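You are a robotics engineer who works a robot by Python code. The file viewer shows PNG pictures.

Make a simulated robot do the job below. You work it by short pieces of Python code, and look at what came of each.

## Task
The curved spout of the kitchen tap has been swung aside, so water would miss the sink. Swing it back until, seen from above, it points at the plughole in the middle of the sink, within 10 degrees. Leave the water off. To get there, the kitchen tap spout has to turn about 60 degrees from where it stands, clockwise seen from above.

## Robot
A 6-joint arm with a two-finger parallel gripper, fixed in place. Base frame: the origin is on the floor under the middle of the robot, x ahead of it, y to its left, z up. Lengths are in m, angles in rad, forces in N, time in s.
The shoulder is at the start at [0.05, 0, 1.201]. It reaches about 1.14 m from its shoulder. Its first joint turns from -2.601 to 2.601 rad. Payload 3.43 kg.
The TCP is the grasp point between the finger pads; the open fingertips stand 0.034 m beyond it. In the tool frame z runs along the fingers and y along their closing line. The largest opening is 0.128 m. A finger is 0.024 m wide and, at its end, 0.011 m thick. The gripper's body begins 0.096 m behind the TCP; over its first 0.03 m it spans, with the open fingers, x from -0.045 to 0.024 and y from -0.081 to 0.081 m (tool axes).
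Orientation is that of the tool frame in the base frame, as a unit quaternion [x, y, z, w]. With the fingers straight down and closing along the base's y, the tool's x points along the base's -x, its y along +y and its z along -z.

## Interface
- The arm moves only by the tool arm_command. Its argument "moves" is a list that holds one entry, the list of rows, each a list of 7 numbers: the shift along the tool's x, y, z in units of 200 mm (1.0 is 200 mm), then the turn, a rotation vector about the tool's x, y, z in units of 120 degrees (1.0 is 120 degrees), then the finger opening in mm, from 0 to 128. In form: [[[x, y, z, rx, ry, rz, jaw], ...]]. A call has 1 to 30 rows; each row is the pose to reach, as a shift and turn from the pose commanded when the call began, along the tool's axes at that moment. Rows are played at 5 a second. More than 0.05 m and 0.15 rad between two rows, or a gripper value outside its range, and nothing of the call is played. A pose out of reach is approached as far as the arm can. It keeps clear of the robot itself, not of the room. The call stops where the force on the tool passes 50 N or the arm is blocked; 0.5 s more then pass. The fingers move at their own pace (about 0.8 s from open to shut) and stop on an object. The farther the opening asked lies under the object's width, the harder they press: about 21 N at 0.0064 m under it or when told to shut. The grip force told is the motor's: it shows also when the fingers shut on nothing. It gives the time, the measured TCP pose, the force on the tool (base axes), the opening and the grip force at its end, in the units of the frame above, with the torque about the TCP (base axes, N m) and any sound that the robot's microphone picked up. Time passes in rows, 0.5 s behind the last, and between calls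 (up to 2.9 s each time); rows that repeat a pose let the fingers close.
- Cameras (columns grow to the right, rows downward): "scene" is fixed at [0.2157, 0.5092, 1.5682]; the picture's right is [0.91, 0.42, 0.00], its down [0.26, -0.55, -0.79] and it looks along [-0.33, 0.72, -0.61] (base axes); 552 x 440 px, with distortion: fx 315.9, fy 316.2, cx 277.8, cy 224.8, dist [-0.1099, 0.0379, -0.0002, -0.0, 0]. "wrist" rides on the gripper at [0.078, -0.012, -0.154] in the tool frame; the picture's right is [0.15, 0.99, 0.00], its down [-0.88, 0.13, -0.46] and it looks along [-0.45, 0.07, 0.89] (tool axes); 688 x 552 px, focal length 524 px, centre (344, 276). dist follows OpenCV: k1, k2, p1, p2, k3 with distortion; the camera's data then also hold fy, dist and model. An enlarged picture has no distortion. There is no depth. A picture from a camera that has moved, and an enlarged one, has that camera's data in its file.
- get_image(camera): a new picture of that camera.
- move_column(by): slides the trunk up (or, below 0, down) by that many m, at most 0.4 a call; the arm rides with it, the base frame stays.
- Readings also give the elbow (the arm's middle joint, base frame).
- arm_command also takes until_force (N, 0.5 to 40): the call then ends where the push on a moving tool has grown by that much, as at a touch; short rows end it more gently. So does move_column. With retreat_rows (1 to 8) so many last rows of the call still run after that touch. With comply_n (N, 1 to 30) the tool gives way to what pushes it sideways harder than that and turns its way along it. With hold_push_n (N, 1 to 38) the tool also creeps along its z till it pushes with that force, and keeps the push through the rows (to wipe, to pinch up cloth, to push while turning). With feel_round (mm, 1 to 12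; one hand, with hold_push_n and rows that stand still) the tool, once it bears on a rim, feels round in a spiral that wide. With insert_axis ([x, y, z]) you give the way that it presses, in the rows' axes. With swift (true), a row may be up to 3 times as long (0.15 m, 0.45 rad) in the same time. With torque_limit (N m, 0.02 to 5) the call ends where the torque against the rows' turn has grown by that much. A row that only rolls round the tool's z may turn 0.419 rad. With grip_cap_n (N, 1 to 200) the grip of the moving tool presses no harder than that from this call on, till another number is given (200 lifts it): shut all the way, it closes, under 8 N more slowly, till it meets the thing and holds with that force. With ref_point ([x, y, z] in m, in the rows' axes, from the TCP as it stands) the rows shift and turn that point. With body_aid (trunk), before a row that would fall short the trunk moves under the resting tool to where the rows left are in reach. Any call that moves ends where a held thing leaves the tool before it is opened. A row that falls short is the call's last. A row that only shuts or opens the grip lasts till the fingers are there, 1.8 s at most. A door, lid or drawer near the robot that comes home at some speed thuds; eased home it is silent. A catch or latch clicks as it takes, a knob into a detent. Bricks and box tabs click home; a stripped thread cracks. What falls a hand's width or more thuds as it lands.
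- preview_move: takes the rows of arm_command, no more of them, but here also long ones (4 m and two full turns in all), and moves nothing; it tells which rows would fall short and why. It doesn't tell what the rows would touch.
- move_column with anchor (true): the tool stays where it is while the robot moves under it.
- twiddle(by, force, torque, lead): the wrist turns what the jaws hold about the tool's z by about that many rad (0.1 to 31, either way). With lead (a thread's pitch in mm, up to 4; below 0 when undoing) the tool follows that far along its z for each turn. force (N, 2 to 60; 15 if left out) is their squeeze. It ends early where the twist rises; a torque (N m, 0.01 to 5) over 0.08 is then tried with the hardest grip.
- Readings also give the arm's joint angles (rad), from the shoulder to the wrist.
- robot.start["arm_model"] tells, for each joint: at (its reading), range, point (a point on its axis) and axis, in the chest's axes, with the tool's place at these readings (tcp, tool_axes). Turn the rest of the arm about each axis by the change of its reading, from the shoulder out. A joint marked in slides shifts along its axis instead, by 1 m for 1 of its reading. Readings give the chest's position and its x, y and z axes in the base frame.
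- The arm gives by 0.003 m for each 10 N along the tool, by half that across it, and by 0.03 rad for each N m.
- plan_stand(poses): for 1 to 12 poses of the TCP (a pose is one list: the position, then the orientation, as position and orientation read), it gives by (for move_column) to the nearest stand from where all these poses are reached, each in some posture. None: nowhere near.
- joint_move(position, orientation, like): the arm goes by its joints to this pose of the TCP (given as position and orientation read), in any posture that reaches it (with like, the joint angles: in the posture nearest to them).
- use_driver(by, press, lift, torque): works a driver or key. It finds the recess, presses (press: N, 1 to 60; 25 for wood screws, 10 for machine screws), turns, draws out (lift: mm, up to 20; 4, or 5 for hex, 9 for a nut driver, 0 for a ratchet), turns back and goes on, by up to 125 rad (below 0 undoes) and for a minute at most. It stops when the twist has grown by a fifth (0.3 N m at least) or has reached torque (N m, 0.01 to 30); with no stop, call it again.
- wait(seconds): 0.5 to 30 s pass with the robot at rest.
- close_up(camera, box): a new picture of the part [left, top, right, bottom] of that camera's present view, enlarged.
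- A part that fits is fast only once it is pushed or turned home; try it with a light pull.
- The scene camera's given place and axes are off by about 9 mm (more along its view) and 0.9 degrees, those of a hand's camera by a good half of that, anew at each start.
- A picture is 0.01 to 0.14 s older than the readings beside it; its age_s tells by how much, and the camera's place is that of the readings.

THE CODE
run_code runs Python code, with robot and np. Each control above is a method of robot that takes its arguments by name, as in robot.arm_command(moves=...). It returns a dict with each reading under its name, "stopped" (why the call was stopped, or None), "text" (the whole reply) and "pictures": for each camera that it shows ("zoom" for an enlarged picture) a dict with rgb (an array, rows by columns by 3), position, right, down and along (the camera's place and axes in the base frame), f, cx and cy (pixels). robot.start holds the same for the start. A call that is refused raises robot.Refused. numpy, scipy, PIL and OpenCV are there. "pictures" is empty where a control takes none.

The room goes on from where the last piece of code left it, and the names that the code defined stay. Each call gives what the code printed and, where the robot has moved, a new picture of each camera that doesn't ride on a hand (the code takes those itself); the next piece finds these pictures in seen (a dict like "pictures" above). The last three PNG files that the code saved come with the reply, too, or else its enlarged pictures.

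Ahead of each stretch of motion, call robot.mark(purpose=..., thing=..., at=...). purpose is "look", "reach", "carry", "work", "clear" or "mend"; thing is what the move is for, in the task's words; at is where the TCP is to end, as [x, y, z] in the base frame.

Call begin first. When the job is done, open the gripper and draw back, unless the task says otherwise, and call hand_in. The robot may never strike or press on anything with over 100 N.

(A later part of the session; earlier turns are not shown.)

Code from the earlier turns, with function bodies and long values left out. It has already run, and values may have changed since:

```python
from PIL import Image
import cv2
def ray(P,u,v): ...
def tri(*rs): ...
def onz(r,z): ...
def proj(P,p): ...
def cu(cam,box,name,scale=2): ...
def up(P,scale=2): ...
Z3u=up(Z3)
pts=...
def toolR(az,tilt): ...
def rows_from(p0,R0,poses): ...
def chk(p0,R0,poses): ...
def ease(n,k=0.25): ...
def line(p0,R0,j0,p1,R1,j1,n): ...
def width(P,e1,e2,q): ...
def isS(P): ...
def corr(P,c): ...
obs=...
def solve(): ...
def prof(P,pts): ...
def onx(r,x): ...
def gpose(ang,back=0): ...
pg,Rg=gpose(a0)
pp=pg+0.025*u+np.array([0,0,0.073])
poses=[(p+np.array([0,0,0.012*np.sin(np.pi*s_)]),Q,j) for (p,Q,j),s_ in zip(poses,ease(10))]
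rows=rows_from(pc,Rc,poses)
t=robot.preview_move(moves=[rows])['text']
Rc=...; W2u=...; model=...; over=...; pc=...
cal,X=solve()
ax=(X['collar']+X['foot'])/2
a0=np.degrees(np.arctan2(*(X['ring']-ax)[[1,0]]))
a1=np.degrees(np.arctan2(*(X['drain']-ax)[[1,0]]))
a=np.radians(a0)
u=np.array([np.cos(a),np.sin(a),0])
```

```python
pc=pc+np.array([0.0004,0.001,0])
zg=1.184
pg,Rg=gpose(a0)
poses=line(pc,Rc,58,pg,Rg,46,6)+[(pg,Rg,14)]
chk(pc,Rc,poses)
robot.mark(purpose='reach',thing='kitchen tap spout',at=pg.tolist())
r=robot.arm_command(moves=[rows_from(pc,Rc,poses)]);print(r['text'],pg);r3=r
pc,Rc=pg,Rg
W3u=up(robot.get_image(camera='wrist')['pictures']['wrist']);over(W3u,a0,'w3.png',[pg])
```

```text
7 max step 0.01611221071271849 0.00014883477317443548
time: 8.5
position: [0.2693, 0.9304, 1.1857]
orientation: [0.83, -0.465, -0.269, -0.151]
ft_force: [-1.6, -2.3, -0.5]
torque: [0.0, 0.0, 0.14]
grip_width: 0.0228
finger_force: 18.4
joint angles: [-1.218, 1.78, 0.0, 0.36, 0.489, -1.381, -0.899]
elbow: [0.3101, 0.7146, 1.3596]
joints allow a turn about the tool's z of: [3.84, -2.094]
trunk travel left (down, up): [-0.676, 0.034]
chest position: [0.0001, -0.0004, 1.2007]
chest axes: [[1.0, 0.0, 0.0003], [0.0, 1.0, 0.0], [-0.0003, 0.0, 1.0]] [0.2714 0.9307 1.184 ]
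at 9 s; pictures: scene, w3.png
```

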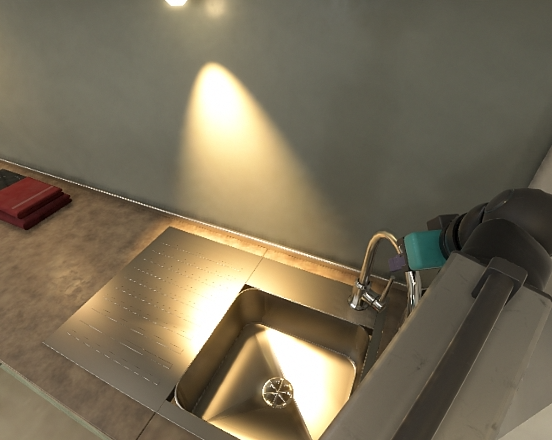

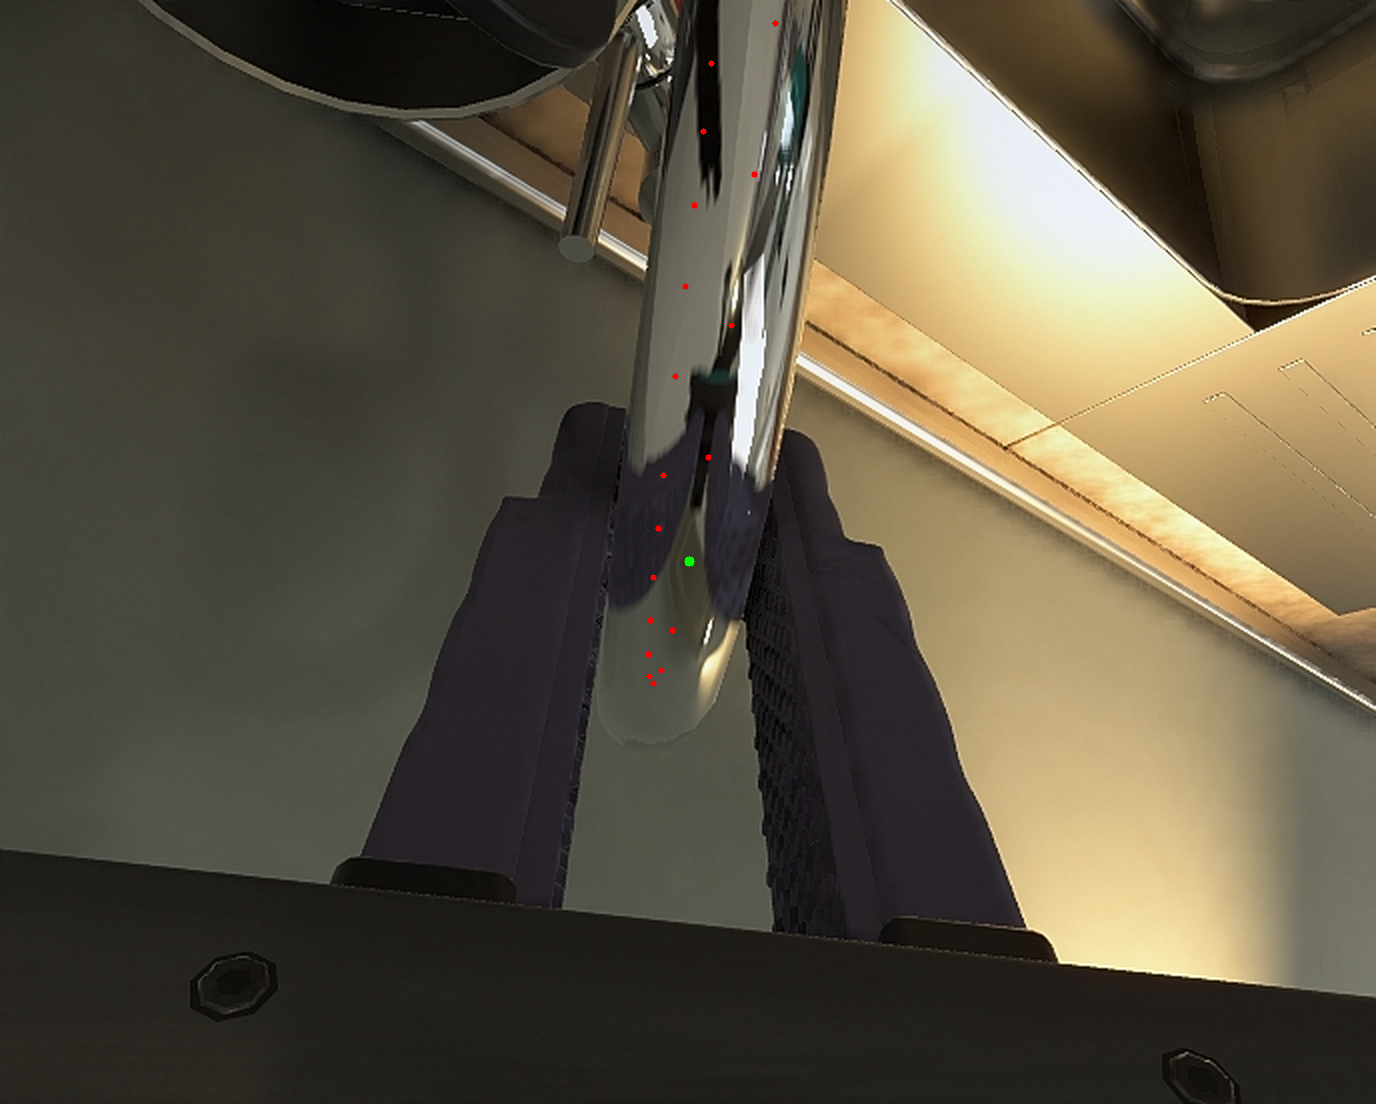

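```python
poses=[(*gpose(a0+(a1-a0)*s_),14) for s_ in ease(15)]
chk(pc,Rc,poses)
rows=rows_from(pc,Rc,poses)
t=robot.preview_move(moves=[rows])['text'];print(t)
if 'every row' in t:
    robot.mark(purpose='work',thing='kitchen tap spout',at=poses[-1][0].tolist())
    r=robot.arm_command(moves=[rows]);print(r['text'],poses[-1][0]);r4=r
    pc,Rc=poses[-1][:2]
    d=np.array(r['position'])-ax;print('angle',np.degrees(np.arctan2(d[1],d[0])),'target',a1)
    W4u=up(robot.get_image(camera='wrist')['pictures']['wrist']);over(W4u,a1,'w4.png',[X['lever']])
```

```text
15 max step 0.01184048231413695 0.09111214493439498
every row is in reach
time: 11.7
position: [0.1446, 0.9261, 1.1847]
orientation: [-0.496, 0.812, 0.157, 0.264]
ft_force: [-2.4, -1.6, -0.4]
torque: [-0.26, -0.21, 0.15]
grip_width: 0.0228
finger_force: 18.9
joint angles: [-1.538, 1.796, 0.0, 0.298, -0.274, -1.23, 0.459]
elbow: [0.072, 0.7015, 1.3646]
joints allow a turn about the tool's z of: [2.443, -3.316]
trunk travel left (down, up): [-0.676, 0.034]
chest position: [-0.0003, -0.0004, 1.2007]
chest axes: [[1.0, 0.0, 0.0006], [0.0, 1.0, 0.0], [-0.0006, 0.0, 1.0]] [0.1438 0.9265 1.184 ]
angle -117.108895908383 target -117.49531245118607
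at 12 s; pictures: scene, w4.png
```

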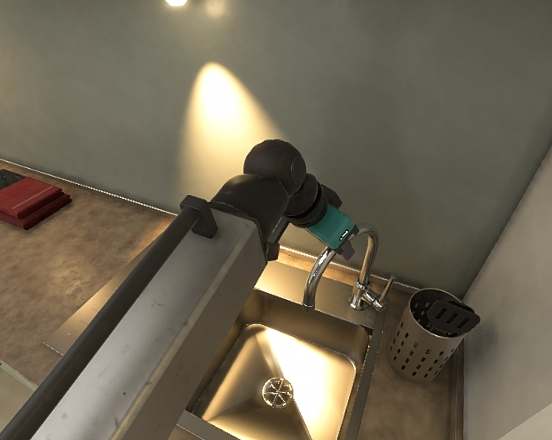

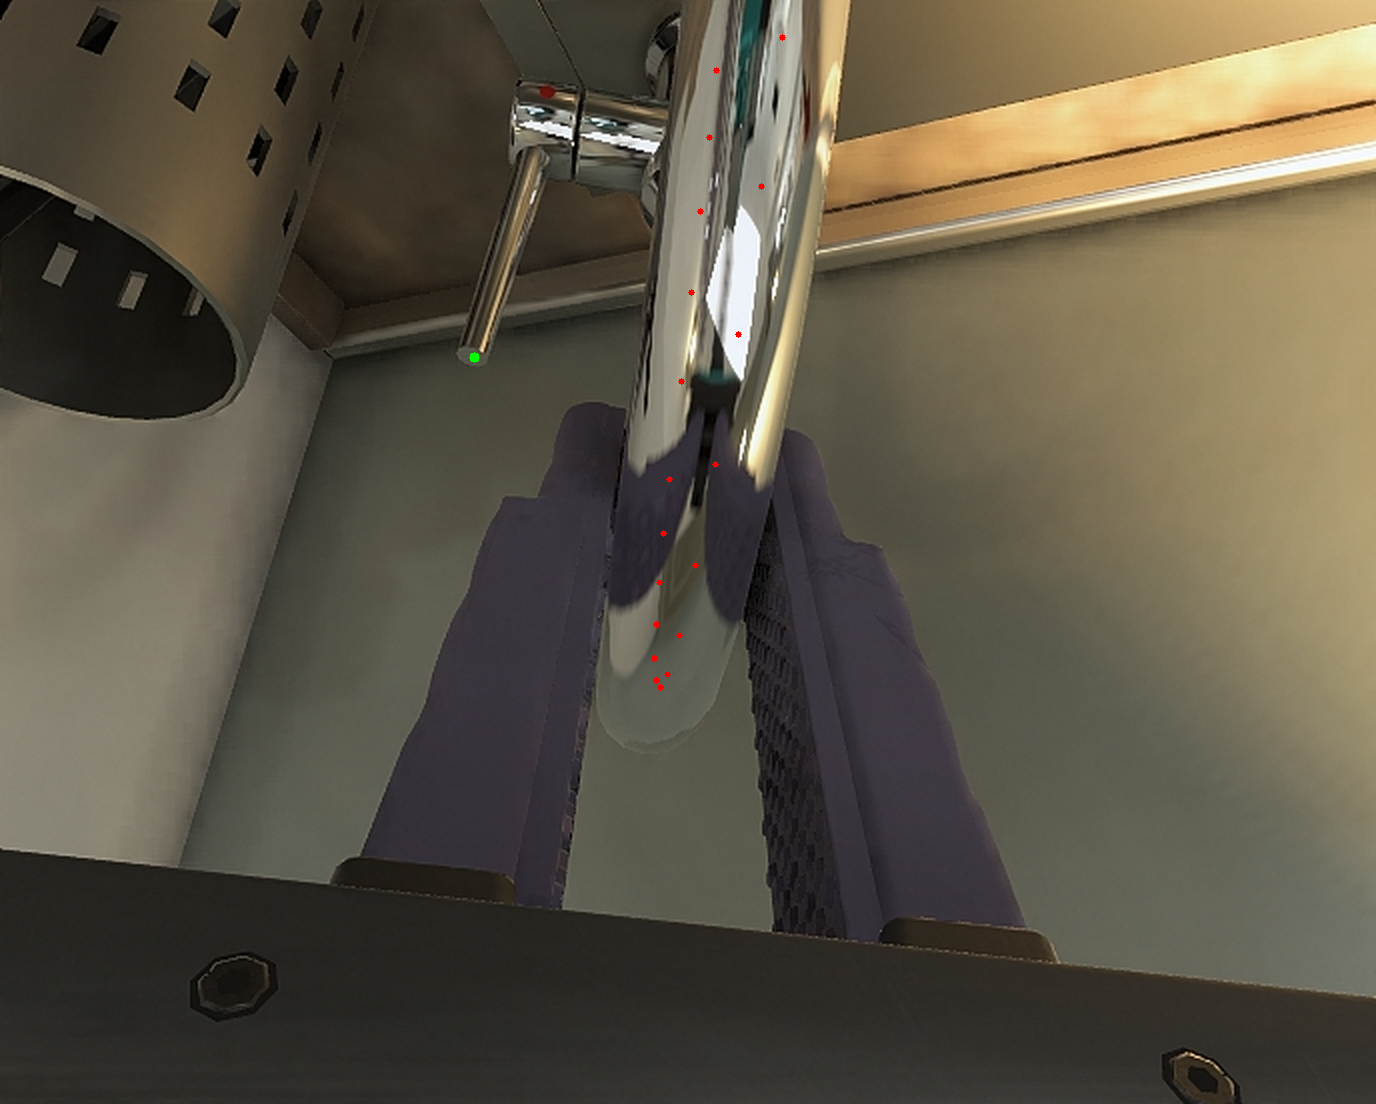

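```python
u1=np.array([np.cos(np.radians(a1)),np.sin(np.radians(a1)),0])
pe=pc+0.13*u1+np.array([0,0,0.09])
poses=[(pc,Rc,60)]+line(pc,Rc,60,pe,Rc,100,7)
chk(pc,Rc,poses)
rows=rows_from(pc,Rc,poses)
t=robot.preview_move(moves=[rows])['text'];print(t)
if 'every row' in t:
    robot.mark(purpose='clear',thing='kitchen tap spout',at=pe.tolist())
    r=robot.arm_command(moves=[rows]);print(r['text']);pc=pe
    W5u=up(robot.get_image(camera='wrist')['pictures']['wrist']);over(W5u,a1,'w5.png',[X['lever']])
    F=cu('scene',[235,210,490,415],'f.png');over(F,a1,'f.png',[X['lever'],X['drain'],X['s1'],X['s2'],X['s3']])
    for da in(-10,-3,0,3,10):print(da,proj(corr(F,cal),model(a1+da)[-2]))
```

```text
8 max step 0.029913437325917197 6.206335383118184e-17
every row is in reach
time: 14.7
position: [0.0828, 0.8111, 1.2741]
orientation: [-0.492, 0.814, 0.16, 0.265]
ft_force: [0.3, 0.7, 0.7]
torque: [-0.01, -0.03, -0.03]
grip_width: 0.1009
finger_force: 0.0
joint angles: [-1.62, 1.95, 0.0, 0.215, -0.309, -1.396, 0.499]
elbow: [0.0216, 0.5907, 1.4374]
joints allow a turn about the tool's z of: [2.443, -3.491]
trunk travel left (down, up): [-0.676, 0.034]
chest position: [0.0001, -0.0003, 1.2007]
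chest axes: [[1.0, 0.0, 0.0002], [0.0, 1.0, -0.0001], [-0.0002, 0.0001, 1.0]]
-10 [[258.0802 328.0377]]
-3 [[285.3347 360.4644]]
0 [[298.8803 374.0316]]
3 [[313.52   387.3134]]
10 [[351.7685 416.8398]]
at 15 s; pictures: scene, w5.png, f.png
```

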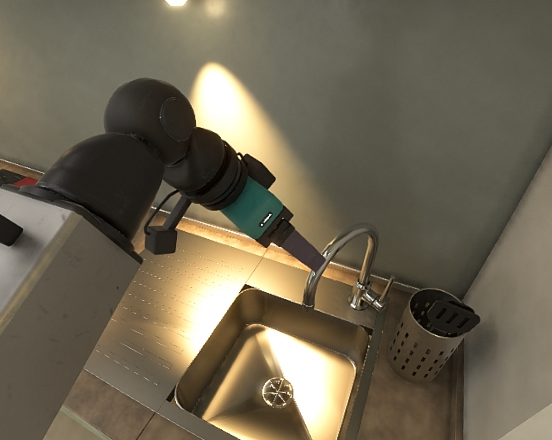

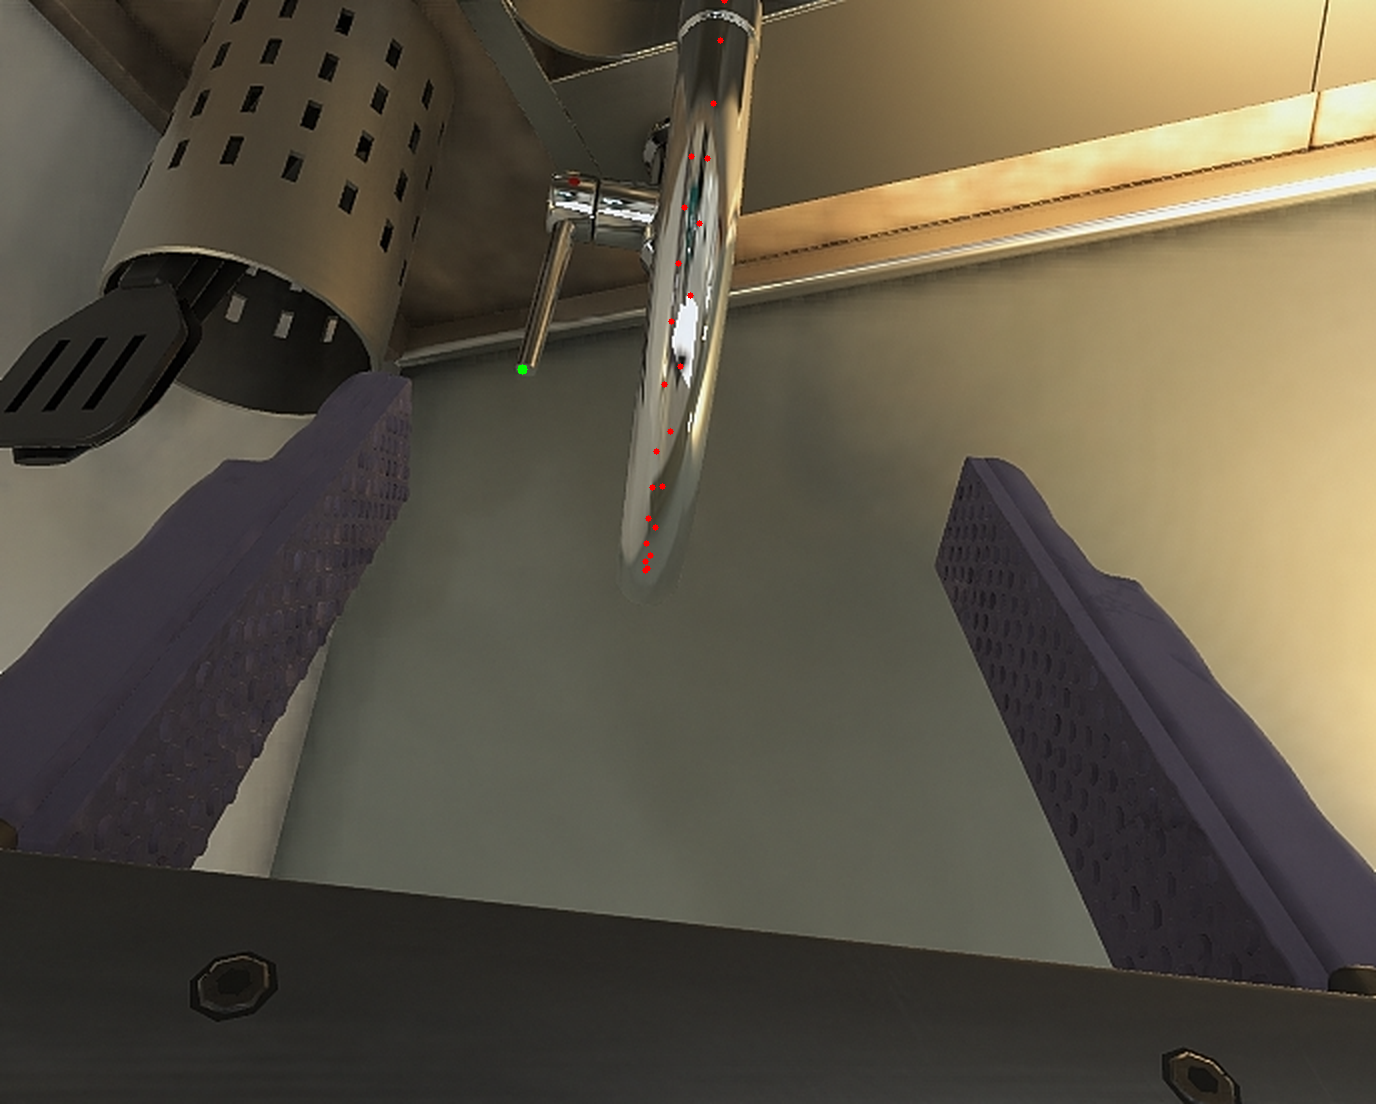

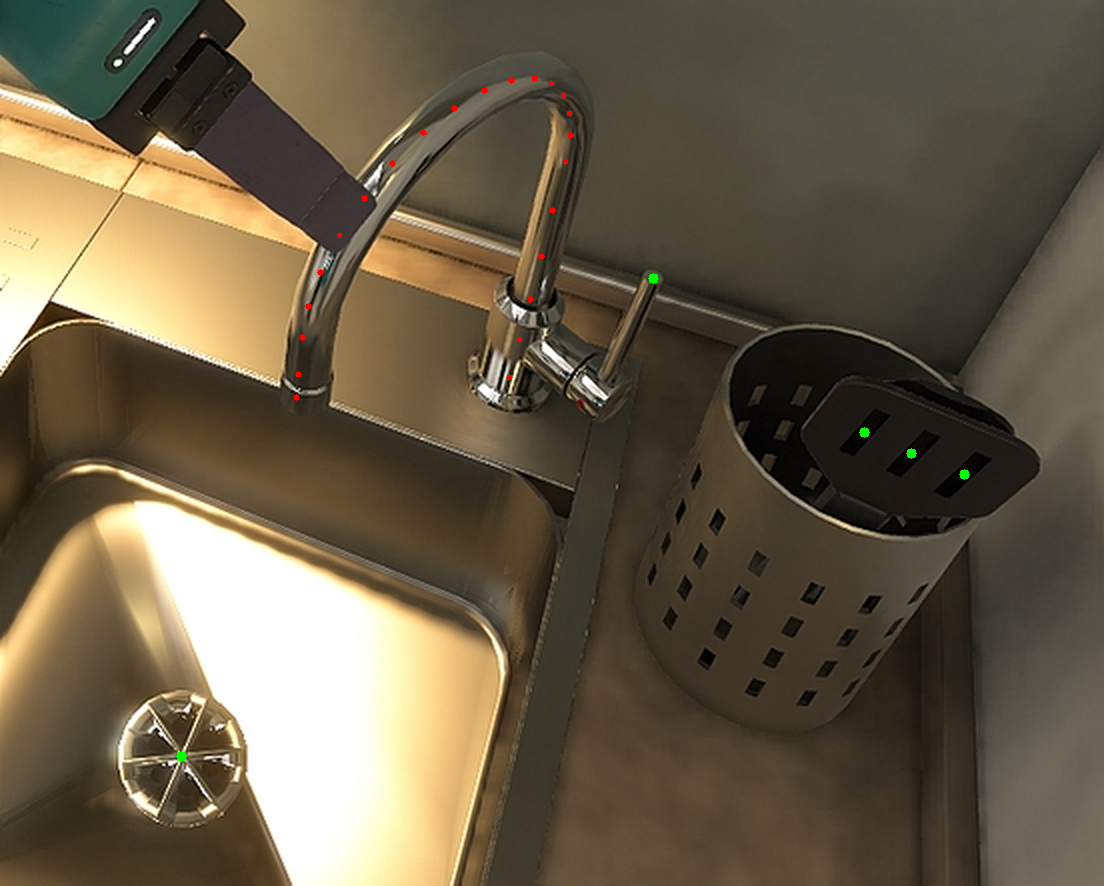

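Request:
hand_in()

```text
Handed in.
```

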